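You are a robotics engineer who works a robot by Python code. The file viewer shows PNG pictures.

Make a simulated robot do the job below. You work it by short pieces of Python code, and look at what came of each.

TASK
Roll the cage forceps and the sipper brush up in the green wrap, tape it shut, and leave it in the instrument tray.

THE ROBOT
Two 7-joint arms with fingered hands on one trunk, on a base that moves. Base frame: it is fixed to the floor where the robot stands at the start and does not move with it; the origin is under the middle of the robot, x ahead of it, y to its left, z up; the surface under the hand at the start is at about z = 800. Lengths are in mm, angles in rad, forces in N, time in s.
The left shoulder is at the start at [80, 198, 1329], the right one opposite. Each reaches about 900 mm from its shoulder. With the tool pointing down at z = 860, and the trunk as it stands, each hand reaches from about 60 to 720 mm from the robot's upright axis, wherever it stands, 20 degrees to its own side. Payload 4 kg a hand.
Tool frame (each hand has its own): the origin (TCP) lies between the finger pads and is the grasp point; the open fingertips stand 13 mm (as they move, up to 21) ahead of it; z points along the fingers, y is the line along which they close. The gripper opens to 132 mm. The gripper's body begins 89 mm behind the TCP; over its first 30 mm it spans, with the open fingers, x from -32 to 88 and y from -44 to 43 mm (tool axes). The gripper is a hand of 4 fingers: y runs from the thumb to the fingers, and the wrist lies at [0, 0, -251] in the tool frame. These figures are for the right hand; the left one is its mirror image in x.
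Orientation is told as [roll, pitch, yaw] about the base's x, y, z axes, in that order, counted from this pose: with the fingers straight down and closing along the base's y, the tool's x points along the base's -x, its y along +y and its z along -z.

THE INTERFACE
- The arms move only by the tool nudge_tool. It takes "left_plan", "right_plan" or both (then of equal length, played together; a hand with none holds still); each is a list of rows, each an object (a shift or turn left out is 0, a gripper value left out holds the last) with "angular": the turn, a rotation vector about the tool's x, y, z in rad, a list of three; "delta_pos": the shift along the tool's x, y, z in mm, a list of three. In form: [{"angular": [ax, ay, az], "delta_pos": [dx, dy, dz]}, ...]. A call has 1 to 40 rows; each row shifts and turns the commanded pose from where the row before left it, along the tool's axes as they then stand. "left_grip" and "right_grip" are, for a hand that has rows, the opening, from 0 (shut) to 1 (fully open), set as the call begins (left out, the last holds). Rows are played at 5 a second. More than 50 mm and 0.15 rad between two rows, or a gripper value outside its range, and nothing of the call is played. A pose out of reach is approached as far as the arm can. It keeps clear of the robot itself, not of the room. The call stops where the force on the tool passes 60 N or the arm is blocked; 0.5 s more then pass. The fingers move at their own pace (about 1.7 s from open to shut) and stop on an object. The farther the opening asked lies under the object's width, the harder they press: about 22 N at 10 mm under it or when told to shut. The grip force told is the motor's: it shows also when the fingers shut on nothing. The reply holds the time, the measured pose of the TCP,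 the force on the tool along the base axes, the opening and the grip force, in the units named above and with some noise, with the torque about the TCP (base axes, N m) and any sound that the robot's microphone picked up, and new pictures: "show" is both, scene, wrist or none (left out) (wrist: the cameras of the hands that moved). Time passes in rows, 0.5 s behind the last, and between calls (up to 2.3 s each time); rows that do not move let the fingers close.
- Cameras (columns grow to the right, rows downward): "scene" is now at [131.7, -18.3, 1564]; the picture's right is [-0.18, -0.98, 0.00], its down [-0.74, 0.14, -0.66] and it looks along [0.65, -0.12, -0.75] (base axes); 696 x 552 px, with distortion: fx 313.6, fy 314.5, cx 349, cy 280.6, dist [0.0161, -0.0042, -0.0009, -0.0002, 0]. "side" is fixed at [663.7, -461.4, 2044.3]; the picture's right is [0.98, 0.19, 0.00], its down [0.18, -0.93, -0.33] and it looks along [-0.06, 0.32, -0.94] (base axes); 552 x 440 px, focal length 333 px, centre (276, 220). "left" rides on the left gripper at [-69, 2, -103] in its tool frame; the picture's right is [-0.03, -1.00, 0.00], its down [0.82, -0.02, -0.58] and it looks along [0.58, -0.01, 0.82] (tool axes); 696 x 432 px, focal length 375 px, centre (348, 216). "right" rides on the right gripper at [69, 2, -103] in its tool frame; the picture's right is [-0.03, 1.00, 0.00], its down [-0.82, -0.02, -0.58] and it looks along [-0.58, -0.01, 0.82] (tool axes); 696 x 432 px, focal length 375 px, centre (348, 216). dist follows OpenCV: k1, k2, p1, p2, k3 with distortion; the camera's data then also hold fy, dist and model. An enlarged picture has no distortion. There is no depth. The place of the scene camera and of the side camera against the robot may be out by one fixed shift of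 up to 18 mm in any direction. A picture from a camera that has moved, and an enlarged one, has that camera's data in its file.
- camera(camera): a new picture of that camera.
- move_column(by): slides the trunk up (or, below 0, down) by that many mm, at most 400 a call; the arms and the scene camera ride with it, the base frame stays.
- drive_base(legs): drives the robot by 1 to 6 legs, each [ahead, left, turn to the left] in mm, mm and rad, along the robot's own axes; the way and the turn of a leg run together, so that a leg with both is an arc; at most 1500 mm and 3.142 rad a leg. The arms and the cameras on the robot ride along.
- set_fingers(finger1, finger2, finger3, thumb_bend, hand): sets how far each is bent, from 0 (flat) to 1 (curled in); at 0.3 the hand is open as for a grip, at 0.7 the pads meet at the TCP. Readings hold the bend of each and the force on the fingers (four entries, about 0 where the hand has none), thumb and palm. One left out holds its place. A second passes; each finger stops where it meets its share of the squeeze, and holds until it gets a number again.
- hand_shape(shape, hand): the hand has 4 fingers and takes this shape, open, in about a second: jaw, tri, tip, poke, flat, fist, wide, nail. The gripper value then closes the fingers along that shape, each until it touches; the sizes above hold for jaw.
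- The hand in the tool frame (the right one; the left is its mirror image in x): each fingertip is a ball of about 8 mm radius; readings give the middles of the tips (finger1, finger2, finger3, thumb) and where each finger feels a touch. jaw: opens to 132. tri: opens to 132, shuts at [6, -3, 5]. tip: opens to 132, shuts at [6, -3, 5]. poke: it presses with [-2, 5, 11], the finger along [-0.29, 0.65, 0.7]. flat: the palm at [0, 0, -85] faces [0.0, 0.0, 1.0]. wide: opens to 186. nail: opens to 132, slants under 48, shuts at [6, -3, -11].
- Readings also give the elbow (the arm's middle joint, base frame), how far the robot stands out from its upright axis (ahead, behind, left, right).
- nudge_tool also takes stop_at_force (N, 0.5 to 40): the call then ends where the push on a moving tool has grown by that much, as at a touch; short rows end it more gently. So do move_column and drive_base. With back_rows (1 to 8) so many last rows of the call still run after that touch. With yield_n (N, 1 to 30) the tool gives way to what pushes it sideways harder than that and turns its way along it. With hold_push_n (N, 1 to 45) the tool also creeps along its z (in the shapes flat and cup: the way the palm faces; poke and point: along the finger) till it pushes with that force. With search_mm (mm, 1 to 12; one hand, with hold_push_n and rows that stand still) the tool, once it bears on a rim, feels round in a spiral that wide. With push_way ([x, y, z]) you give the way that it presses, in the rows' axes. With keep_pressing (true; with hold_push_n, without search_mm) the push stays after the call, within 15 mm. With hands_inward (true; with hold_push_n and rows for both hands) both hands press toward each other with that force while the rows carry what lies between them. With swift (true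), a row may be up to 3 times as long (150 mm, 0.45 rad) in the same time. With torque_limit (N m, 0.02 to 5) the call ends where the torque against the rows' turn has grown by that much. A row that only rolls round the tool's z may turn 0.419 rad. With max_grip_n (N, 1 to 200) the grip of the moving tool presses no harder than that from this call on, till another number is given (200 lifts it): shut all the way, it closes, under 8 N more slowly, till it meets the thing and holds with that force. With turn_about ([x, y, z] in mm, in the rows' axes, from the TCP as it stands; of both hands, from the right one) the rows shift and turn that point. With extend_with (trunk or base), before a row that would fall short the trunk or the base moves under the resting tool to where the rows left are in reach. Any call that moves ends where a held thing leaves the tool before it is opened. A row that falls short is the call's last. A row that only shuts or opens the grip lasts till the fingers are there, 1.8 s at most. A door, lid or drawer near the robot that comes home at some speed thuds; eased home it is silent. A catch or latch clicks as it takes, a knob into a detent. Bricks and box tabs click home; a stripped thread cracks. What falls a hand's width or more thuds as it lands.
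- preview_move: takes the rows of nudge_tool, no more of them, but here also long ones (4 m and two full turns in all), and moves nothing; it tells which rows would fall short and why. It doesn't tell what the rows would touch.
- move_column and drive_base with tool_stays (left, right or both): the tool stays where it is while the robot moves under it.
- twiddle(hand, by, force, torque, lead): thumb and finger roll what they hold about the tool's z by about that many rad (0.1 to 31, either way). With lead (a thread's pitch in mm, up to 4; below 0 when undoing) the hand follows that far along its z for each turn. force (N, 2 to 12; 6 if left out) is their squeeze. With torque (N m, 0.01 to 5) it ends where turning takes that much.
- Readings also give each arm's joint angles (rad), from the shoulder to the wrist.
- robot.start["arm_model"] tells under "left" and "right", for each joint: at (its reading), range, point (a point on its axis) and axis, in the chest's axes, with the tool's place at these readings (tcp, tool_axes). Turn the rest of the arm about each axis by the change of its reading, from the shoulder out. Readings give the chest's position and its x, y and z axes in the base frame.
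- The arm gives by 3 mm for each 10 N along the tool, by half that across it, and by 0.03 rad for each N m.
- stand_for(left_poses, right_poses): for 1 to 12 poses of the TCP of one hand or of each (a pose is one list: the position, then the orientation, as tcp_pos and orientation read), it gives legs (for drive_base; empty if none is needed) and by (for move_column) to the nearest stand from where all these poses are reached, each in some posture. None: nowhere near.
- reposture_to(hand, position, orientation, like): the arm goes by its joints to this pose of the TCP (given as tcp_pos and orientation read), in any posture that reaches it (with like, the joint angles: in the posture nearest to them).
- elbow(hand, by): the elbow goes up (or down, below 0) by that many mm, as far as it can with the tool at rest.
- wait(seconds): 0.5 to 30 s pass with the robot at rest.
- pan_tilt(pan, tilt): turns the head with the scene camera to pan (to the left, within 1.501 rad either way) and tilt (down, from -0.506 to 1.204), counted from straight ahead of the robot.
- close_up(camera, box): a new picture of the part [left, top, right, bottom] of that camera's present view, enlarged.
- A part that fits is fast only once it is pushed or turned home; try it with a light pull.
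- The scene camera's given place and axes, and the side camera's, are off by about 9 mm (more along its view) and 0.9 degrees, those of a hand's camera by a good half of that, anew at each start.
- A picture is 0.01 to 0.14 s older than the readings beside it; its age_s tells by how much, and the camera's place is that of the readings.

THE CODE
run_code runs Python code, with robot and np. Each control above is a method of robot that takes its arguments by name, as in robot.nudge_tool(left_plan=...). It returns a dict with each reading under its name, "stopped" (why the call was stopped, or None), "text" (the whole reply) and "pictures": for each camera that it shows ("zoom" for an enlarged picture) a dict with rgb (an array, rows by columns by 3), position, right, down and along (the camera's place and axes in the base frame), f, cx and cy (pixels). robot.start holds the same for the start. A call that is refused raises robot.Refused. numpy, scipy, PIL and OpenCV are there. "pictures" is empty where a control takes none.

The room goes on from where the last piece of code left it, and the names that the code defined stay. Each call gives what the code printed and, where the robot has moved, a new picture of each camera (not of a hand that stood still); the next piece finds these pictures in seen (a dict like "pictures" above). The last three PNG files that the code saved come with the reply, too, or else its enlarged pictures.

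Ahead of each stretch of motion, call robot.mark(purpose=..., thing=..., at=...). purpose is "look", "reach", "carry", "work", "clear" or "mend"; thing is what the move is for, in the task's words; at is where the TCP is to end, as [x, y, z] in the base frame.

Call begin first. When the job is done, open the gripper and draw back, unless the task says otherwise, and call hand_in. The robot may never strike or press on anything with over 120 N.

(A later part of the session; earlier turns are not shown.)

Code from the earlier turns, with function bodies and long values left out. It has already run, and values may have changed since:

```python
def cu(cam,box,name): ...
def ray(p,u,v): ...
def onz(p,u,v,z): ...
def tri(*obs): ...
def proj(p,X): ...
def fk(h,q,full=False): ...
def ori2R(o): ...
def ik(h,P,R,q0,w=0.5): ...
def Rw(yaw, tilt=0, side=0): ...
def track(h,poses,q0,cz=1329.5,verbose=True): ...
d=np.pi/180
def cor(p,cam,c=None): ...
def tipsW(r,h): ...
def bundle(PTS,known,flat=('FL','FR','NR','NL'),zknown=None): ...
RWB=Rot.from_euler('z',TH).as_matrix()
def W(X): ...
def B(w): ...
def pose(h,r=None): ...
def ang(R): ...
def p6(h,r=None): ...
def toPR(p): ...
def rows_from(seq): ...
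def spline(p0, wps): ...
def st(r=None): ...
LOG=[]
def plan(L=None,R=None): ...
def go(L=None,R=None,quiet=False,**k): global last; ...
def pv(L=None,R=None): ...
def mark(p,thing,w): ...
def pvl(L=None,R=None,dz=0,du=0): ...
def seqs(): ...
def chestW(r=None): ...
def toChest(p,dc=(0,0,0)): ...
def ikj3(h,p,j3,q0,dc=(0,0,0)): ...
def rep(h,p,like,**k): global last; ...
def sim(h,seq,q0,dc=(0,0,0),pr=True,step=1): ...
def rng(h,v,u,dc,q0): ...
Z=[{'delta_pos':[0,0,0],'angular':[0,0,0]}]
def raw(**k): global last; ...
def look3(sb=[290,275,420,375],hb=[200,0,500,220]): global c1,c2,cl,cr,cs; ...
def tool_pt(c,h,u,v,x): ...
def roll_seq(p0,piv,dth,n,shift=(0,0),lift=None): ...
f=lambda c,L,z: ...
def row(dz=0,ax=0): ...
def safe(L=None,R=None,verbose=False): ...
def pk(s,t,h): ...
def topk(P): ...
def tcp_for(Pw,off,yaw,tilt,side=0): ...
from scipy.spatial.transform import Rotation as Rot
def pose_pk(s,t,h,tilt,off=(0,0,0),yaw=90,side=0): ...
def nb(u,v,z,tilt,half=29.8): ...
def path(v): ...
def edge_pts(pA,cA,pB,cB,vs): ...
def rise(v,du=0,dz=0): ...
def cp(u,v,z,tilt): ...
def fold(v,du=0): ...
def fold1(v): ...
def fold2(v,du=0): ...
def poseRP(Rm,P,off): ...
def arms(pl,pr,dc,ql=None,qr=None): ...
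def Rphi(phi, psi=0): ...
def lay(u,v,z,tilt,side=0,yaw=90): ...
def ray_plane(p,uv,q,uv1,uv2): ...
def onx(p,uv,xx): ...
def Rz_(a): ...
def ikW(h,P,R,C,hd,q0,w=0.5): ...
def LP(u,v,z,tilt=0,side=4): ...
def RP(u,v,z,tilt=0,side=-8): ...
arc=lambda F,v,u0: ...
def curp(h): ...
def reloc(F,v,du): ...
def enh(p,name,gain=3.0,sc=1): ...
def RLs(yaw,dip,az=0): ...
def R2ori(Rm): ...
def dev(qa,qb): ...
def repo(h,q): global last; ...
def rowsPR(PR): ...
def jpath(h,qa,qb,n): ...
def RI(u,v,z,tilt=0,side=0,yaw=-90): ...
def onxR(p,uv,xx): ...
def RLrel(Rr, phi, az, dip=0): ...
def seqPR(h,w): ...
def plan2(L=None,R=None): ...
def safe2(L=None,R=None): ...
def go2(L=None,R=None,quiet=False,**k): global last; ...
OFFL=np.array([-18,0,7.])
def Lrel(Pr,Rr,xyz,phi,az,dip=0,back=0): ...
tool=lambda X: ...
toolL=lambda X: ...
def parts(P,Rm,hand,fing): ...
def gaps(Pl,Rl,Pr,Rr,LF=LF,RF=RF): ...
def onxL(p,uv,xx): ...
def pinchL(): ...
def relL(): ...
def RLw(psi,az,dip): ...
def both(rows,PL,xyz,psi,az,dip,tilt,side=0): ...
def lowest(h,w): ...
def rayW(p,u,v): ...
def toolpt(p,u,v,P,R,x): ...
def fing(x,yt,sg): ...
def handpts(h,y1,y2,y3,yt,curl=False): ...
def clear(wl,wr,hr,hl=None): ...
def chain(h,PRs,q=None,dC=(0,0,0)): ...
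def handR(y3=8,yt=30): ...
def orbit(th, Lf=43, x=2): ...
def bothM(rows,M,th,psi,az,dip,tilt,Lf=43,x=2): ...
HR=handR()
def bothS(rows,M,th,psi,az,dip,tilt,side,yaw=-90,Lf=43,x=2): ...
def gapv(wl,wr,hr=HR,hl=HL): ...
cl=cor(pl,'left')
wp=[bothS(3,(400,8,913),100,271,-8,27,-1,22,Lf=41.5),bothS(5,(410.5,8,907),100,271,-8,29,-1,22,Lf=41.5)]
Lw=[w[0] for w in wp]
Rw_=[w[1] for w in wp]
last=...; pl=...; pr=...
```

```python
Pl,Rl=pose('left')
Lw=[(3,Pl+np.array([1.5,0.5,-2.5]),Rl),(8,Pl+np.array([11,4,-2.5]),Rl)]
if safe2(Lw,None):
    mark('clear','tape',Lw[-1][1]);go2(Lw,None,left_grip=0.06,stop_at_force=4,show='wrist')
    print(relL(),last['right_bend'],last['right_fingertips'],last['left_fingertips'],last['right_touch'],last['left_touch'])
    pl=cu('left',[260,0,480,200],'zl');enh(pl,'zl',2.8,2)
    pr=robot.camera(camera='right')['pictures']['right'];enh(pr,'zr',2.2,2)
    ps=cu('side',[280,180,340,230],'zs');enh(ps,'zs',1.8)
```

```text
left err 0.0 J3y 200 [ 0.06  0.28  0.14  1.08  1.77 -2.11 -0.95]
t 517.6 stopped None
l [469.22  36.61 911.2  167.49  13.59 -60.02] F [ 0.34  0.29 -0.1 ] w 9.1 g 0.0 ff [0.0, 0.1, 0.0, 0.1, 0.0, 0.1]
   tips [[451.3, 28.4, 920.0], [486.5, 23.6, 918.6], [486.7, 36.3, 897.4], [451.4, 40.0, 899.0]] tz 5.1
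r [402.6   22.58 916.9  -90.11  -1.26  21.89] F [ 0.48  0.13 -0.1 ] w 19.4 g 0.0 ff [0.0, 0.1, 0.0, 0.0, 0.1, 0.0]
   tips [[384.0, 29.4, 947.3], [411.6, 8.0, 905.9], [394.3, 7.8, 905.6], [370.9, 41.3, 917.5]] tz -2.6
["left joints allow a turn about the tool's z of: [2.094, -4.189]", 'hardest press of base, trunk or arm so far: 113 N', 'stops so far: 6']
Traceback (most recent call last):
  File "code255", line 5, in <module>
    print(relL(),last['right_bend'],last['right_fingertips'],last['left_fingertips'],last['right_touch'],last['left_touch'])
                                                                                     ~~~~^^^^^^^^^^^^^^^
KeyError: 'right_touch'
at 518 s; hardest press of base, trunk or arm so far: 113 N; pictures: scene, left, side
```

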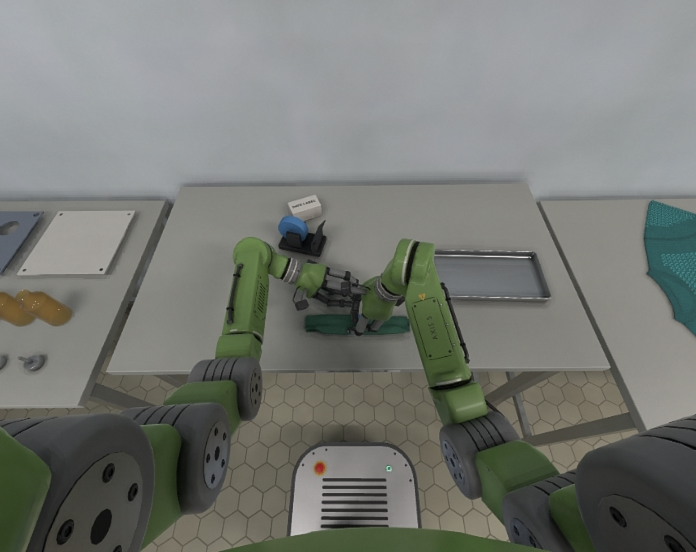

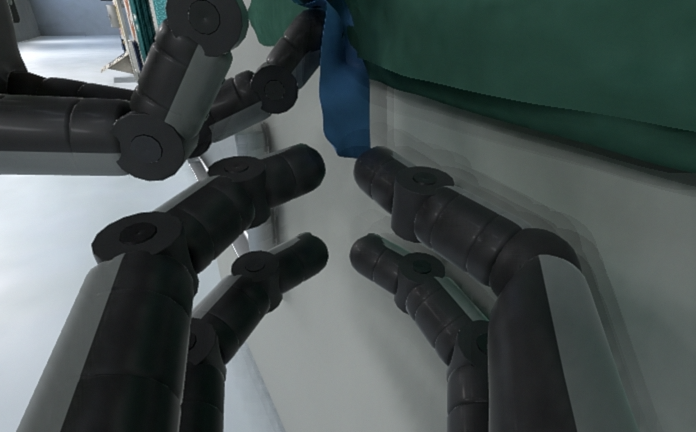

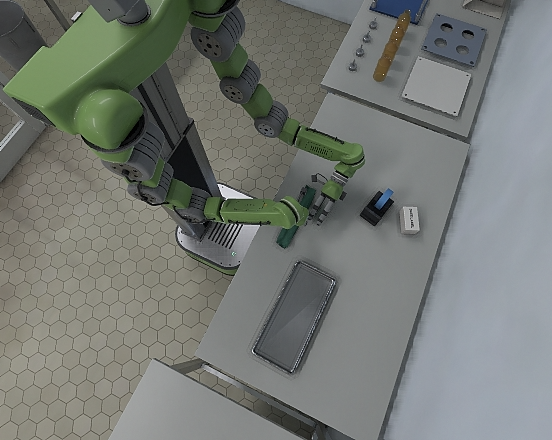

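```python
pl=cu('left',[260,0,480,200],'zl');enh(pl,'zl',2.8,2)
pr=robot.camera(camera='right')['pictures']['right'];enh(pr,'zr',2.2,2)
ps=cu('side',[280,180,340,230],'zs');enh(ps,'zs',1.8)
```

```text
at 518 s; hardest press of base, trunk or arm so far: 113 N; pictures: zl.png, zr.png, zs.png
```

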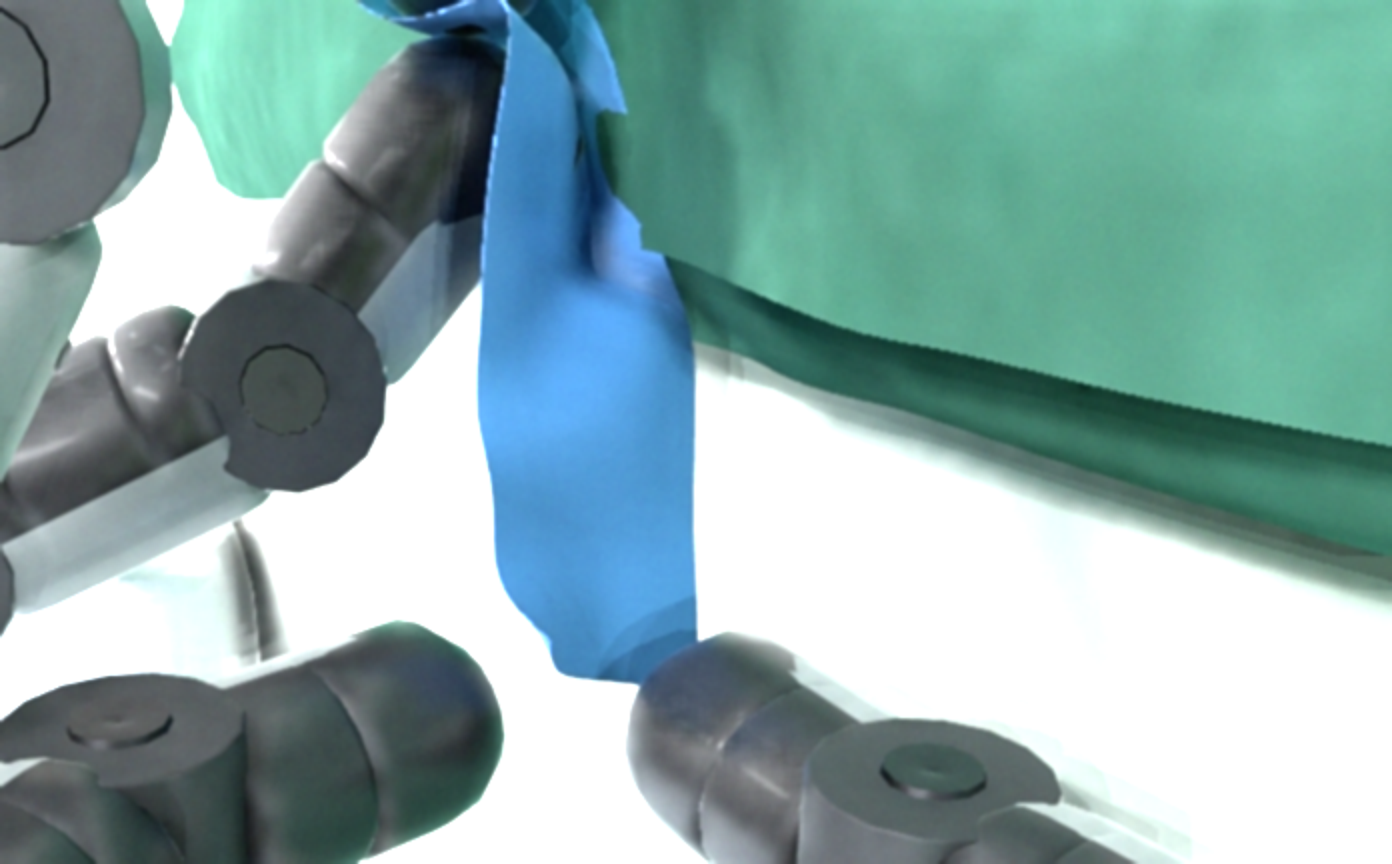

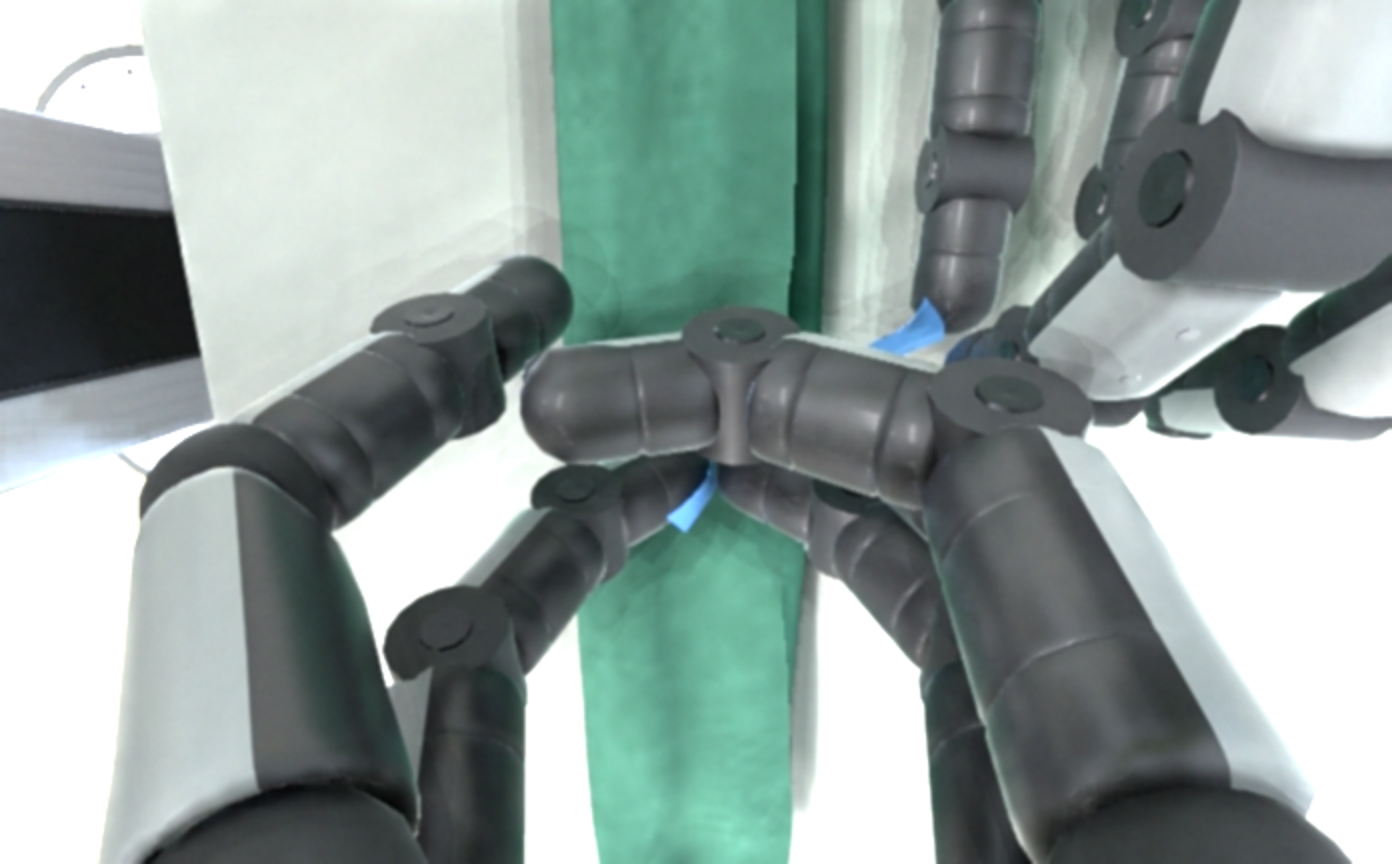

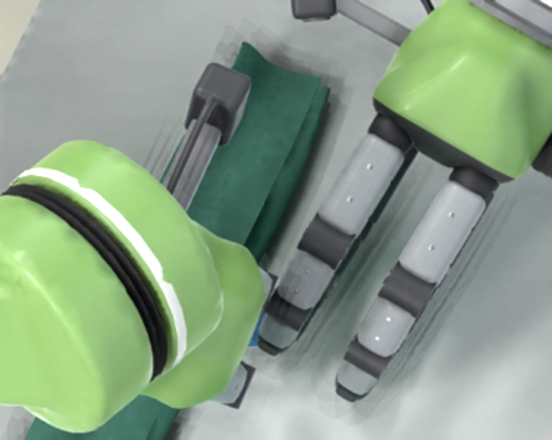

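```python
def RL2(az,dip,roll=0):
    # left hand in side branch: z along -v turned by az and dipped; camera on top; roll about z
    z=np.array([np.sin(az*d)*np.cos(dip*d),-np.cos(az*d)*np.cos(dip*d),-np.sin(dip*d)])
    y=np.array([np.cos(az*d),np.sin(az*d),0.]);x=np.cross(y,z);R=np.c_[x,y,z]
    return R@Rot.from_euler('z',roll*d).as_matrix()
print(RL2(4,14).round(2),RLw(180,4,14).round(2))
for dip in (25,45,60,75,88):
    Rl=RL2(0,dip);P=np.array([402,140,900.])-Rl@OFFL
    q,e=chain('left',[(np.array([410,150,960.]),RL2(0,28)),(P,Rl)]);print(dip,q,round(e,1),fk('left',q,True)[2][2].round())
c0=cor(robot.camera(camera='left')['pictures']['left'],'left');P0,R0_=pose('left')
def camat(P,R,c0=c0,P0=P0,R0_=R0_):
    o=P+R@(R0_.T@(W(c0['position'])-P0));ax=[R@(R0_.T@(np.array(c0[k])@RWB)) for k in ('right','down','along')]
    return lambda X:(np.array([348,216])+375*np.array([(X-o)@ax[0],(X-o)@ax[1]])/((X-o)@ax[2])).round()
for P,Rl in (((420,120,955),RL2(0,25)),((440,120,950),RL2(-12,22)),((425,130,960),RL2(-8,30,20))):
    pj=camat(np.array(P,float),Rl);print([pj(np.array(X,float)) for X in ((411,8,897),(375,0,890),(440,30,900))],pj(np.array(P)+Rl@np.array([-18,0,10.])))
```

```text
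[[-0.02  1.    0.07]
 [ 0.24  0.07 -0.97]
 [-0.97  0.   -0.24]] [[-0.02  1.    0.07]
 [ 0.24  0.07 -0.97]
 [-0.97 -0.   -0.24]]
25 [ 0.41 -0.02  0.39  1.03  1.94 -2.37  0.55] 0.0 [  73.  197. -168.]
45 [ 0.3  -0.17  0.51  1.31  1.64 -2.33  0.71] 0.0 [  50.  190. -165.]
60 [ 0.16 -0.22  0.56  1.46  1.41 -2.34  0.84] 0.0 [  40.  192. -164.]
75 [-0.01 -0.24  0.59  1.54  1.18 -2.4   1.  ] 0.0 [  37.  198. -163.]
88 [-0.17 -0.22  0.6   1.54  1.   -2.48  1.15] 0.0 [  40.  204. -164.]
[array([355., 112.]), array([410., 111.]), array([306., 135.])] [338. 168.]
[array([349., 112.]), array([399., 105.]), array([308., 140.])] [338. 168.]
[array([333.,  88.]), array([383.,  63.]), array([298., 130.])] [338. 168.]
at 518 s; hardest press of base, trunk or arm so far: 113 N; pictures: none, as the robot has not moved
```

```python
Pl,Rl=pose('left');Pr,Rr=pose('right')
Lw=[(3,Pl+np.array([10,14,7]),RLw(262,-8,29)),(11,np.array([425,128,953.]),RL2(-3,26))]
HL2=handpts('left',12,12,12,12)
print([np.round(gapv((0,P,R),(0,Pr,Rr),HR,HL2)).tolist() for P,R in seqPR('left',Lw)],lowest('left',Lw))
if safe2(Lw,None):
    mark('clear','tape',Lw[-1][1]);go2(Lw,None,show='wrist')
    pl=cu('left',[270,50,430,170],'zl');enh(pl,'zl',2.5,2)
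    ps=cu('side',[280,180,340,230],'zs');enh(ps,'zs',1.8)
```

```text
[[16.0, 885.0, 18.0], [21.0, 887.0, 23.0], [25.0, 889.0, 27.0], [29.0, 891.0, 29.0], [32.0, 892.0, 29.0], [34.0, 893.0, 30.0], [36.0, 896.0, 31.0], [38.0, 898.0, 34.0], [41.0, 902.0, 36.0], [44.0, 906.0, 32.0], [48.0, 909.0, 29.0], [52.0, 913.0, 27.0], [57.0, 917.0, 27.0], [63.0, 921.0, 28.0], [71.0, 926.0, 30.0]] [ 999. 1001. 1004. 1006. 1007. 1009. 1010. 1012. 1014. 1017. 1019. 1022. 1025. 1029. 1032.]
left err 0.0 J3y 195 [ 0.31 -0.06  0.56  1.09  2.05 -2.46  0.8 ]
t 521.0 stopped None
l [424.98 127.05 953.   -97.19   6.3  -64.  ] F [-0.78  0.21 -0.3 ] w 9.1 g 0.1 ff [0.1, 0.0, 0.0, 0.0, 0.0, 0.0]
   tips [[436.2, 114.5, 966.5], [437.8, 129.2, 934.2], [413.1, 131.1, 934.6], [412.2, 115.5, 966.5]] tz 5.1
r [402.65  22.8  916.9  -90.11  -1.26  21.89] F [ 0.27 -0.24  0.6 ] w 19.4 g 0.2 ff [0.0, 0.0, 0.0, 0.0, 0.0, 0.0]
   tips [[384.0, 29.7, 947.3], [411.7, 8.2, 905.9], [394.4, 8.0, 905.6], [371.0, 41.5, 917.5]] tz -2.6
["left joints allow a turn about the tool's z of: [3.84, -2.618]", 'hardest press of base, trunk or arm so far: 113 N', 'stops so far: 6']
at 521 s; hardest press of base, trunk or arm so far: 113 N; pictures: scene, left, side, zl.png, zs.png
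```

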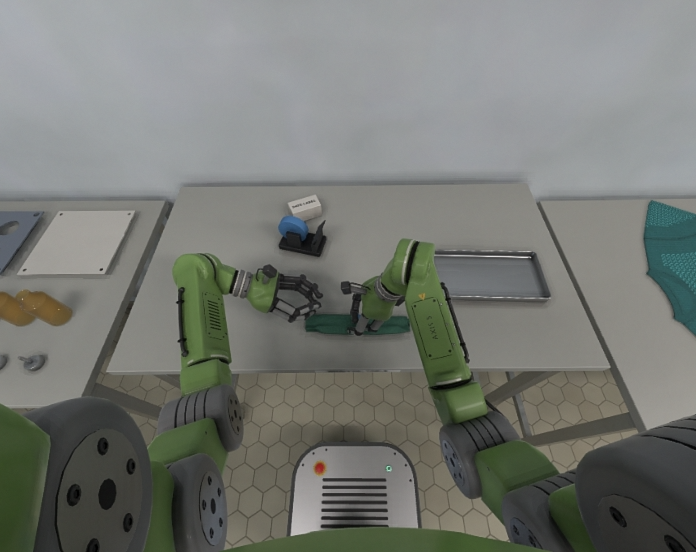

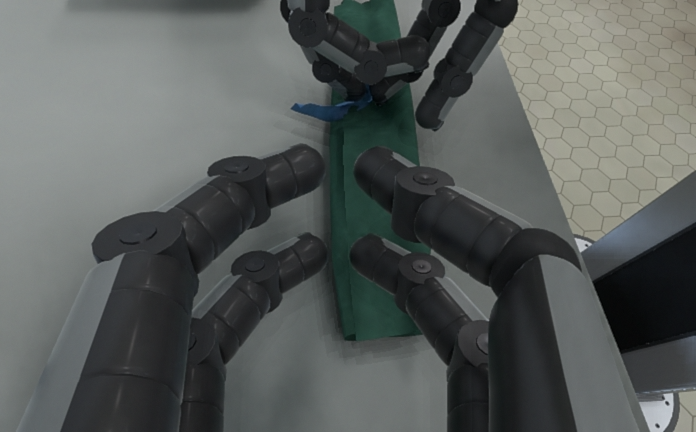

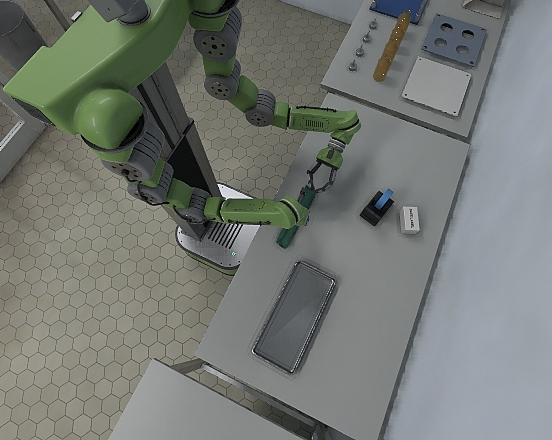

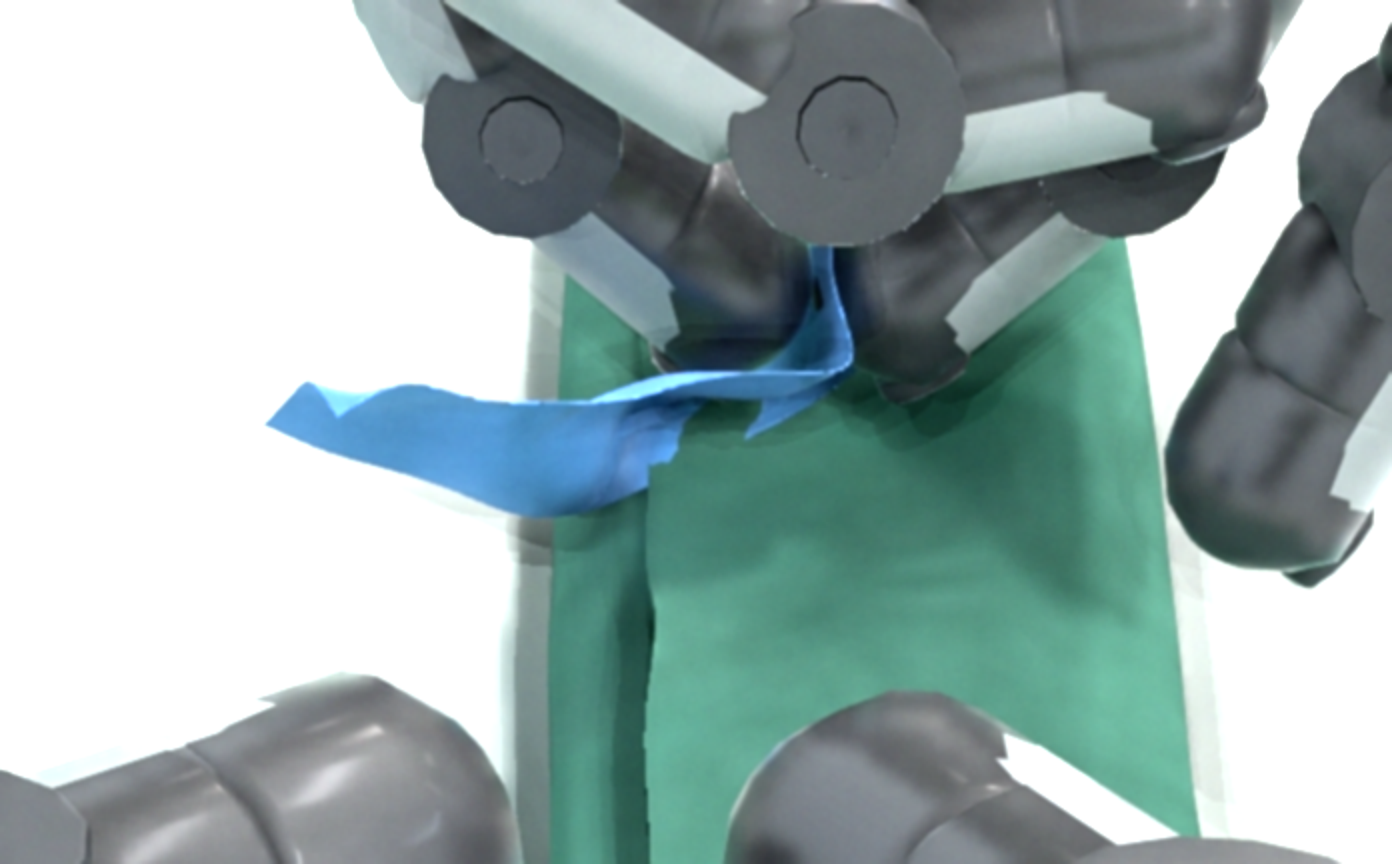

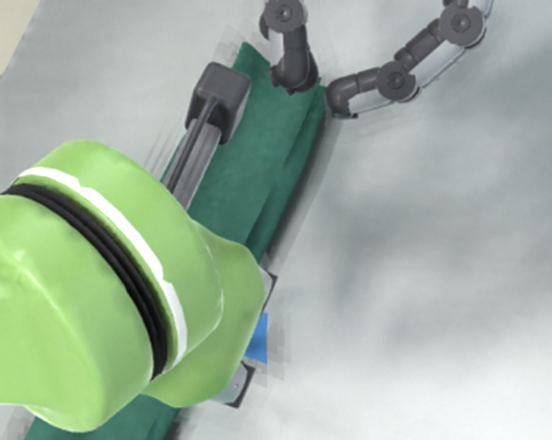

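```python
def RM(rows,M,tilt,side,yaw=-90,off=(-18,8.6,5.)):
    Rr=Rw(yaw*d,tilt*d,side*d);return (rows,np.array(M,float)-Rr@np.array(off),Rr)
def looks():
    global pl,pr,ps
    pl=cu('left',[270,50,430,170],'zl');enh(pl,'zl',2.5,2)
    pr=robot.camera(camera='right')['pictures']['right'];enh(pr,'zr',2.2,1)
    ps=cu('side',[280,180,340,230],'zs');enh(ps,'zs',1.8)
Rw_=[RM(4,(411,8.5,903),2,10),RM(9,(411,9,892),2,9)]
if safe2(None,Rw_):
    mark('work','tape',Rw_[-1][1]);go2(None,Rw_,stop_at_force=5)
    print(last['right_fingertips'],last.get('right_touch'));looks()
```

```text
right err 0.0 J3y 200 [-0.4  -0.05  0.46  1.48  2.42  2.37  2.71]
t 523.2 stopped stopped in row 8 (right hand): the force on the tool changed by as much as was asked; the commanded pose now lies on the row's line, as far along as the tool got
l [425.2  127.   952.9  -97.01   6.01 -64.08] F [-0.34  0.12 -0.5 ] w 9.1 g 0.1 ff [0.0, 0.0, 0.0, 0.0, 0.0, 0.0]
   tips [[436.4, 114.5, 966.4], [438.0, 129.2, 934.1], [413.4, 131.1, 934.5], [412.4, 115.5, 966.4]] tz 5.1
r [402.9   26.17 910.2  -90.27   2.1    9.99] F [-0.24 -0.27  0.7 ] w 18.1 g 0.0 ff [0.0, 0.1, 0.1, 0.0, 0.1, 0.1]
   tips [[386.0, 39.3, 939.5], [409.6, 9.2, 903.6], [394.0, 8.6, 903.7], [372.9, 44.4, 909.2]] tz -3.4
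["right joints allow a turn about the tool's z of: [0.349, -5.934]", 'hardest press of base, trunk or arm so far: 113 N', 'stops so far: 6', "stopped in row 8 (right hand): the force on the tool changed by as much as was asked; the commanded pose now lies on the row's line, as far along as the tool got"]
[[17.8, -18.0, -26.0], [-17.8, 7.0, 3.3], [-18.5, -8.6, 3.7], [17.5, -30.0, 5.2]] None
at 523 s; hardest press of base, trunk or arm so far: 113 N; pictures: scene, right, side, zl.png, zr.png, zs.png
```

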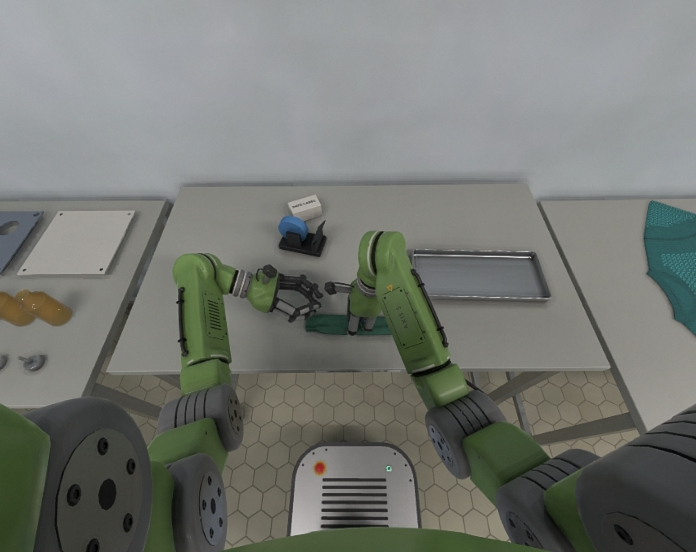

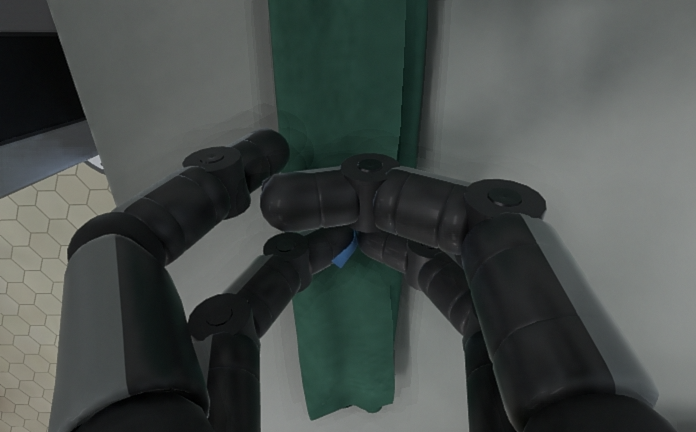

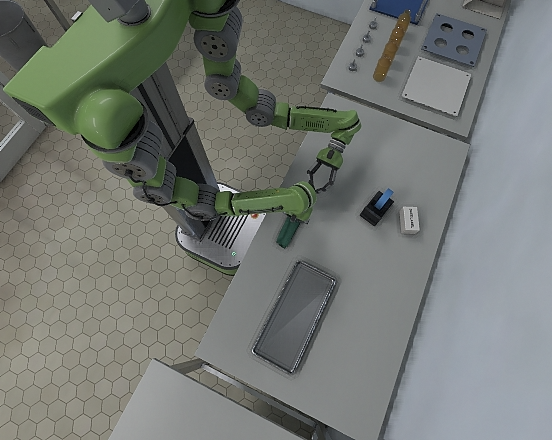

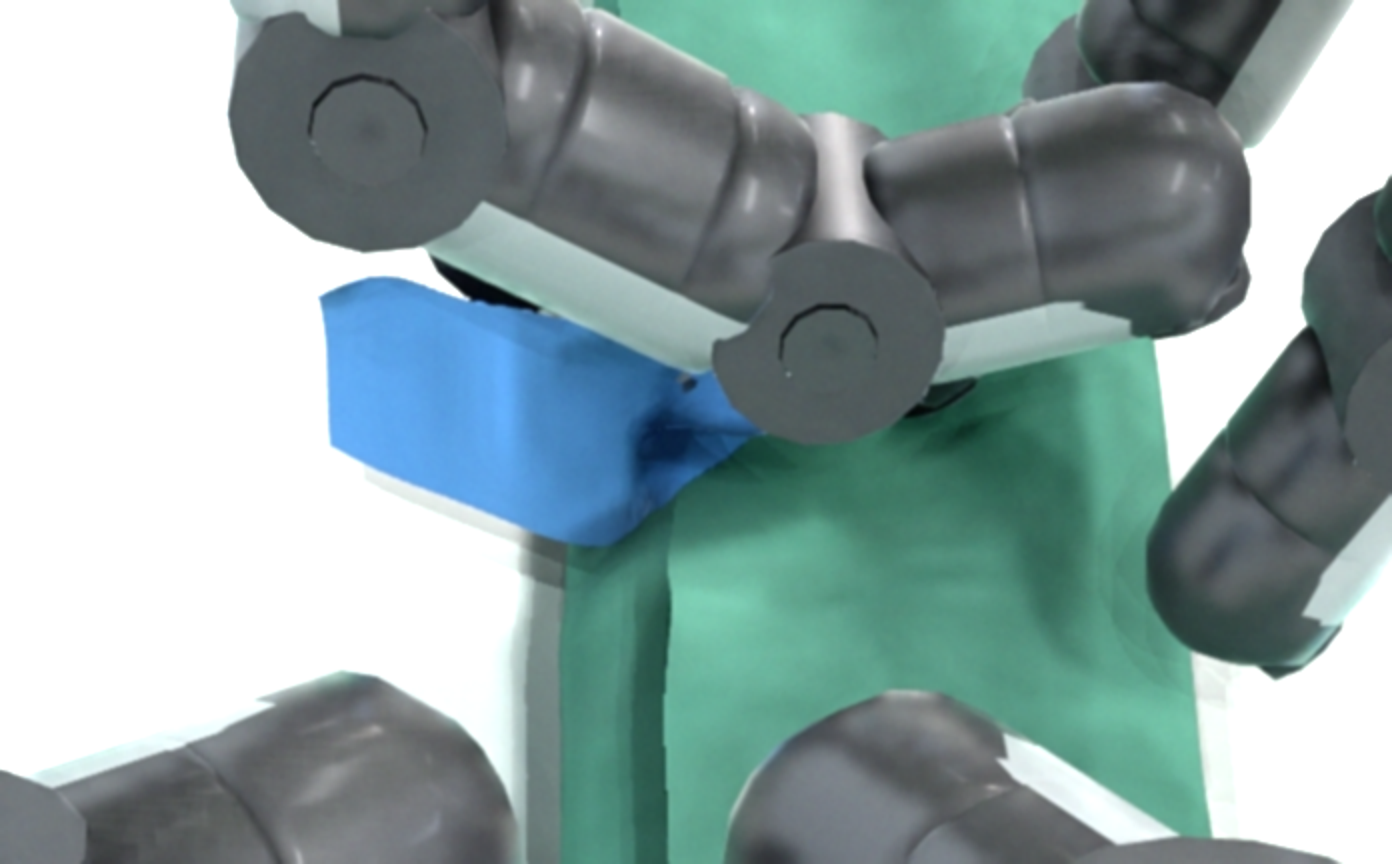

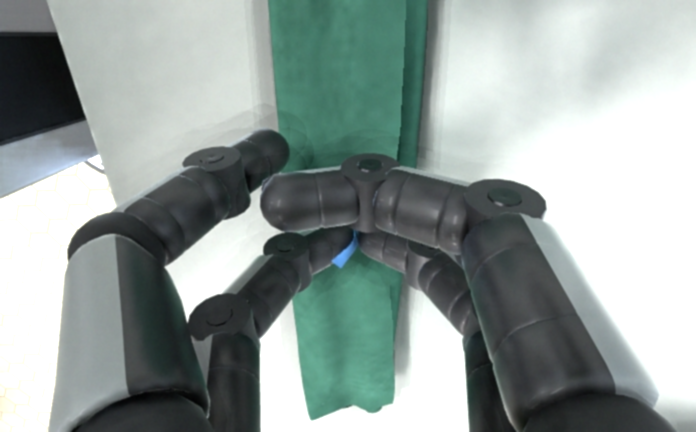

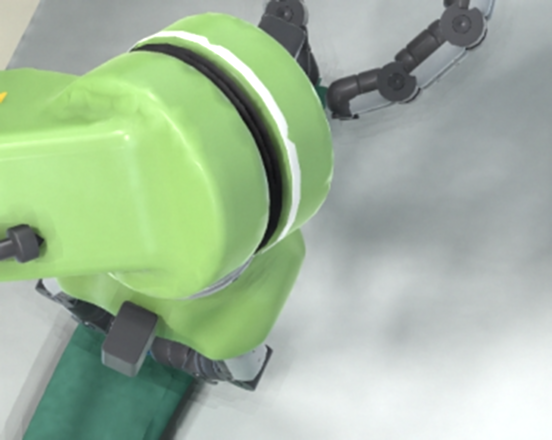

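```python
Rw_=[RM(3,(409,9,909),2,13),RM(6,(396,8,910),1,15)]
if safe2(None,Rw_):
    mark('work','tape',Rw_[-1][1]);go2(None,Rw_,stop_at_force=5)
    print(last['right_fingertips'],last.get('right_touch'));looks()
```

```text
right err 0.0 J3y 200 [-0.35 -0.13  0.48  1.61  2.5   2.39  2.69]
t 525.4 stopped None
l [424.71 126.88 953.1  -97.01   6.01 -64.08] F [ 0.8  -0.31 -0.4 ] w 9.1 g 0.0 ff [0.0, 0.1, 0.1, 0.1, 0.0, 0.0]
   tips [[435.9, 114.3, 966.6], [437.5, 129.1, 934.3], [412.9, 130.9, 934.7], [411.9, 115.3, 966.6]] tz 5.1
r [387.12  23.69 920.   -89.74   1.06  14.55] F [-0.17  0.26 -1.  ] w 8.9 g 0.0 ff [0.0, 0.0, 0.0, 0.1, 0.0, 0.0]
   tips [[369.6, 34.3, 949.9], [394.1, 7.3, 912.2], [378.4, 6.7, 911.9], [366.0, 41.0, 926.5]] tz -5.2
["right joints allow a turn about the tool's z of: [0.349, -5.76]", 'hardest press of base, trunk or arm so far: 113 N', 'stops so far: 6']
[[17.8, -18.0, -26.0], [-17.8, 7.0, 3.3], [-18.5, -8.6, 3.7], [18.4, -21.2, -1.6]] None
at 525 s; hardest press of base, trunk or arm so far: 113 N; pictures: scene, right, side, zl.png, zr.png, zs.png
```

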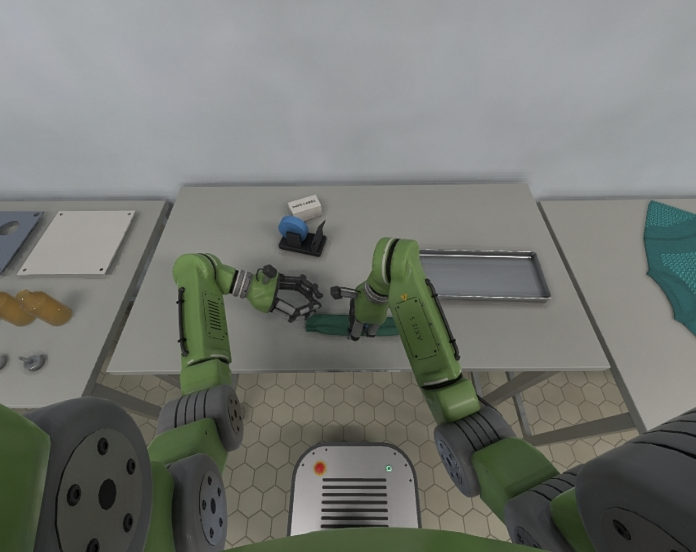

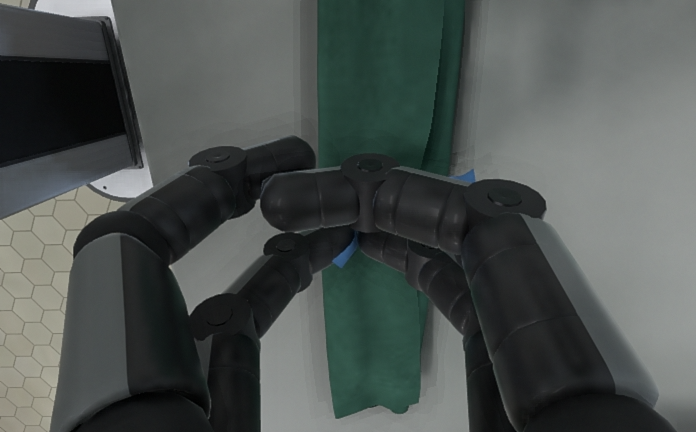

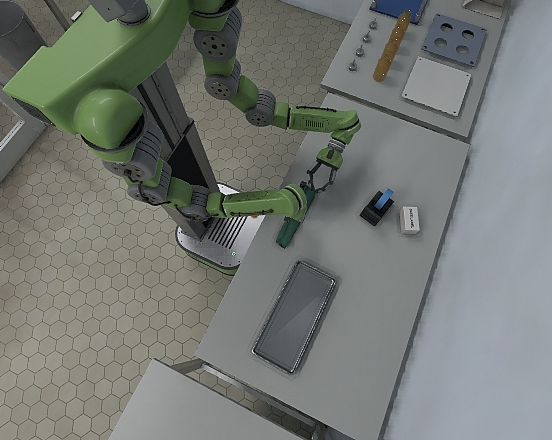

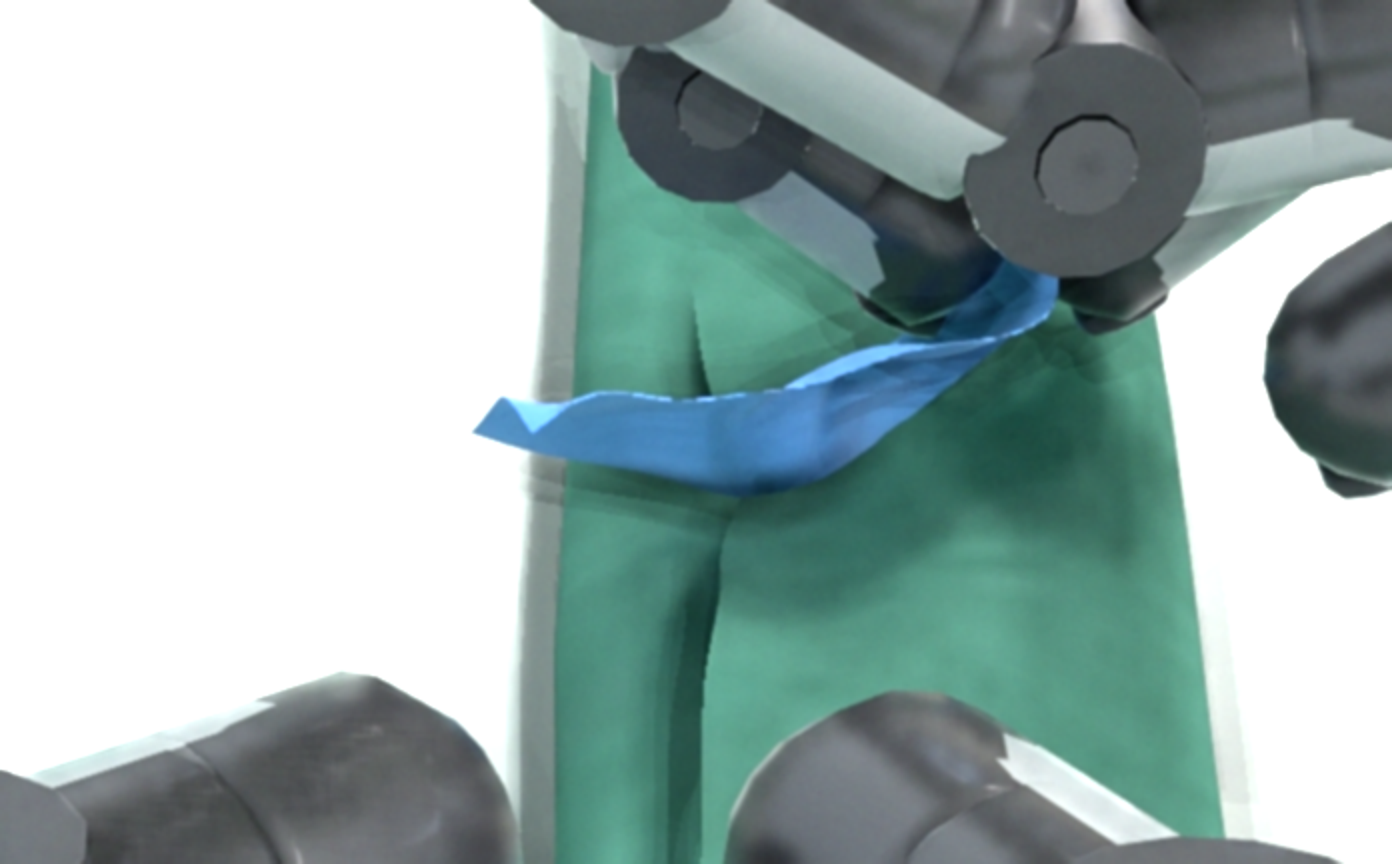

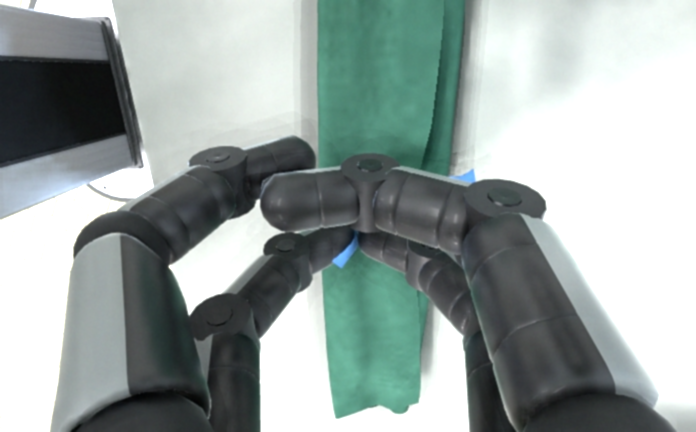

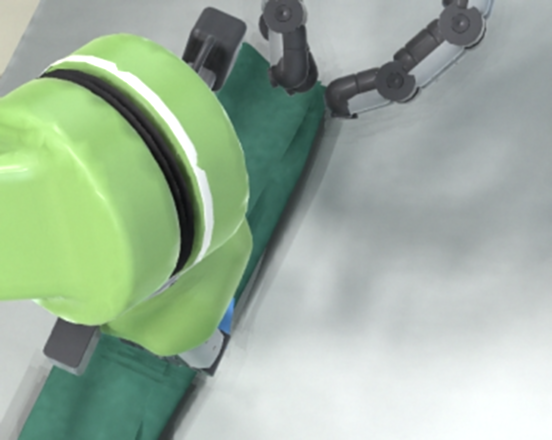

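```python
cl=cor(pl,'left');cr=cor(pr,'right')
x,e=tri((cl,474/2,432/2),(cr,474,183));print('end a',W(x).round(1),e)
x,e=tri((cl,502/2,398/2),(cr,473,169));print('end b',W(x).round(1),e)
for z in (890,895,900):
    print(z,'L seam',f(cl,[(738/2,500/2),(718/2,580/2),(703/2,750/2),(706/2,392/2),(694/2,300/2)],z),'far',f(cl,[(566/2,480/2),(556/2,700/2),(585/2,150/2)],z),'near',f(cl,[(1175/2,450/2),(1210/2,750/2)],z))
    print(z,'R seam',f(cr,[(421,165),(433,110),(441,40),(418,310)],z),'far',f(cr,[(453,160),(461,60),(433,310)],z))
p2=cu('right',[380,100,500,200],'zr');enh(p2,'zr',2.6)
p3=cu('left',[315,85,405,135],'zl2');enh(p3,'zl2',3.0,2)
```

```text
end a [431.2  25.7 905.1] [0.4, 0.4]
end b [427.8  33.7 916.2] [0.5, 0.5]
890 L seam [[409.0, 20.0], [411.0, 29.0], [413.0, 47.0], [411.0, 7.0], [411.0, -4.0]] far [[423.0, 17.0], [425.0, 41.0], [420.0, -24.0]] near [[370.0, 16.0], [371.0, 49.0]]
890 R seam [[414.0, 29.0], [417.0, 51.0], [419.0, 76.0], [416.0, -43.0]] far [[427.0, 31.0], [427.0, 69.0], [423.0, -43.0]]
895 L seam [[409.0, 25.0], [411.0, 33.0], [413.0, 51.0], [411.0, 12.0], [412.0, 1.0]] far [[423.0, 22.0], [425.0, 45.0], [421.0, -18.0]] near [[371.0, 20.0], [373.0, 52.0]]
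895 R seam [[413.0, 30.0], [416.0, 52.0], [418.0, 76.0], [415.0, -40.0]] far [[425.0, 32.0], [425.0, 69.0], [422.0, -40.0]]
900 L seam [[409.0, 29.0], [412.0, 38.0], [414.0, 55.0], [411.0, 17.0], [412.0, 7.0]] far [[423.0, 27.0], [425.0, 49.0], [421.0, -12.0]] near [[373.0, 25.0], [374.0, 56.0]]
900 R seam [[412.0, 32.0], [415.0, 52.0], [417.0, 76.0], [414.0, -36.0]] far [[424.0, 33.0], [424.0, 69.0], [421.0, -36.0]]
at 525 s; hardest press of base, trunk or arm so far: 113 N; pictures: zr.png, zl2.png
```

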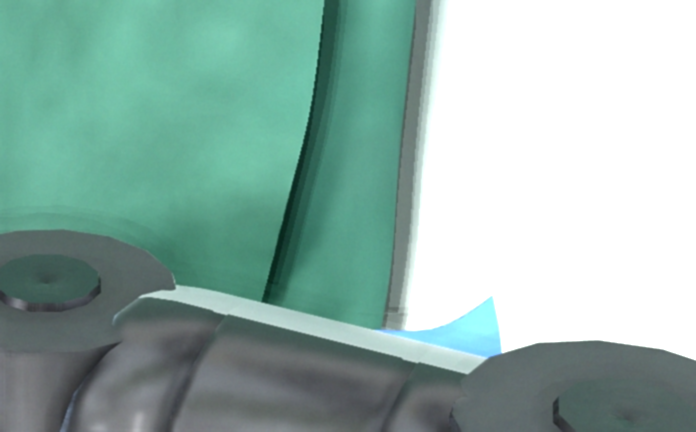

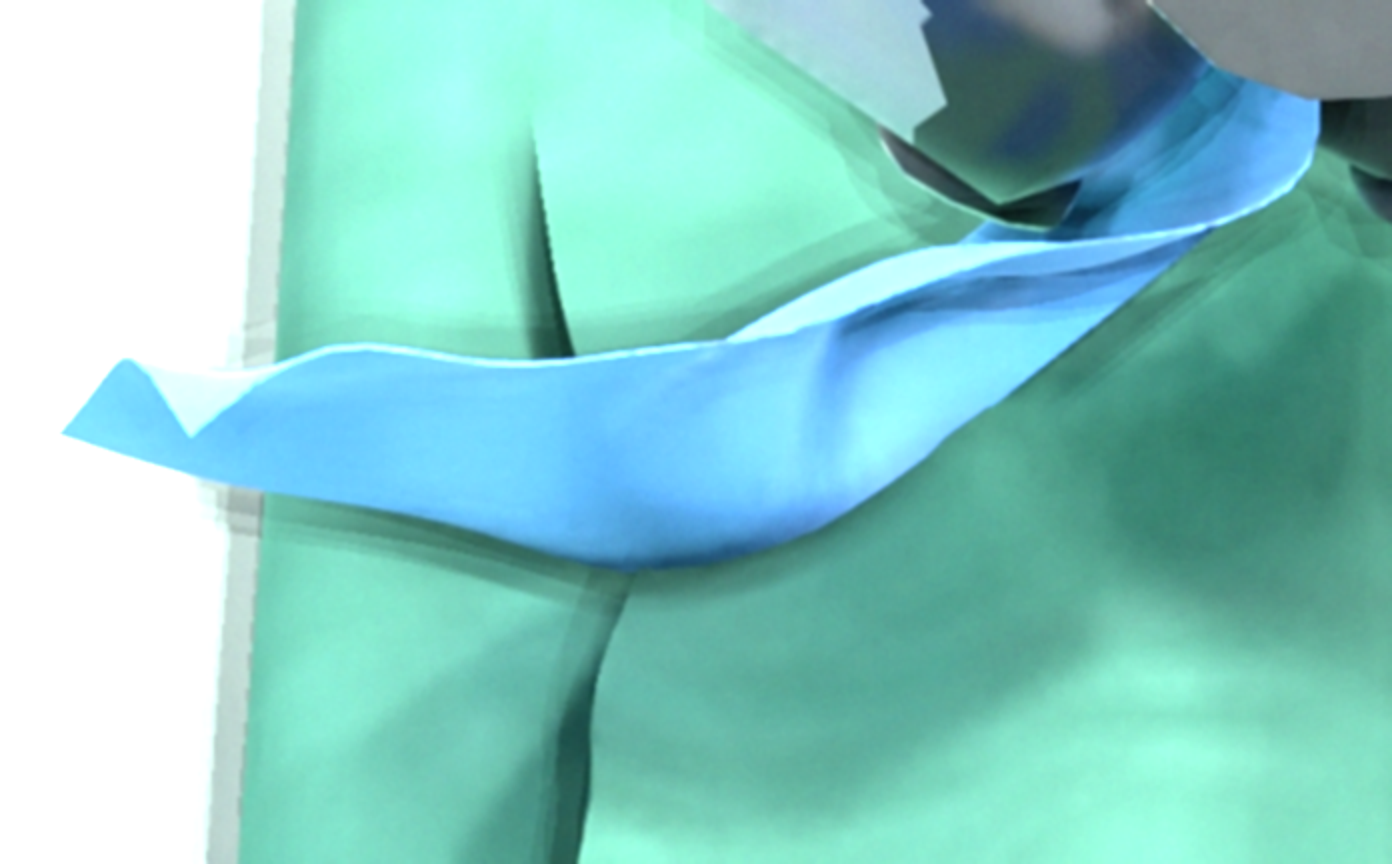

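```python
Rw_=[RM(5,(395,8.5,903),4,12,off=(-18,7.5,4))]
if safe2(None,Rw_):
    mark('work','tape',Rw_[-1][1]);go2(None,Rw_,quiet=True)
    st()
    raw(right_plan=[Z]*6,hold_push_n=5)
    print(last['right_fingertips'],last.get('right_touch'),last['right_bend']);looks()
```

```text
right err 0.0 J3y 202 [-0.38 -0.09  0.49  1.52  2.43  2.45  2.66]
t 526.7 stopped None
l [424.69 126.97 953.1  -96.52   5.46 -63.99] F [ 0.22 -0.05  0.2 ] w 9.1 g 0.1 ff [0.1, 0.0, 0.1, 0.0, 0.1, 0.0]
   tips [[435.9, 114.4, 966.6], [437.5, 129.2, 934.4], [412.9, 131.0, 934.7], [411.9, 115.4, 966.5]] tz 5.1
r [388.72  25.87 911.7  -89.75   3.8   12.44] F [ 0.32 -0.02  1.2 ] w 8.9 g 0.0 ff [0.0, 0.0, 0.0, 0.0, 0.0, 0.1]
   tips [[372.6, 37.6, 942.0], [395.3, 9.2, 904.2], [379.7, 8.6, 904.7], [367.8, 43.4, 918.6]] tz -5.2
["right joints allow a turn about the tool's z of: [0.349, -5.76]", 'hardest press of base, trunk or arm so far: 113 N', 'stops so far: 6']
Traceback (most recent call last):
  File "code262", line 5, in <module>
    raw(right_plan=[Z]*6,hold_push_n=5)
    ~~~^^^^^^^^^^^^^^^^^^^^^^^^^^^^^^^^
  File "code42", line 5, in raw
    last=robot.nudge_tool(**k);LOG.append(last);st();return last
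Refused: a row must be an object with the names that the interface gives
at 527 s; hardest press of base, trunk or arm so far: 113 N; pictures: scene, right, side
```

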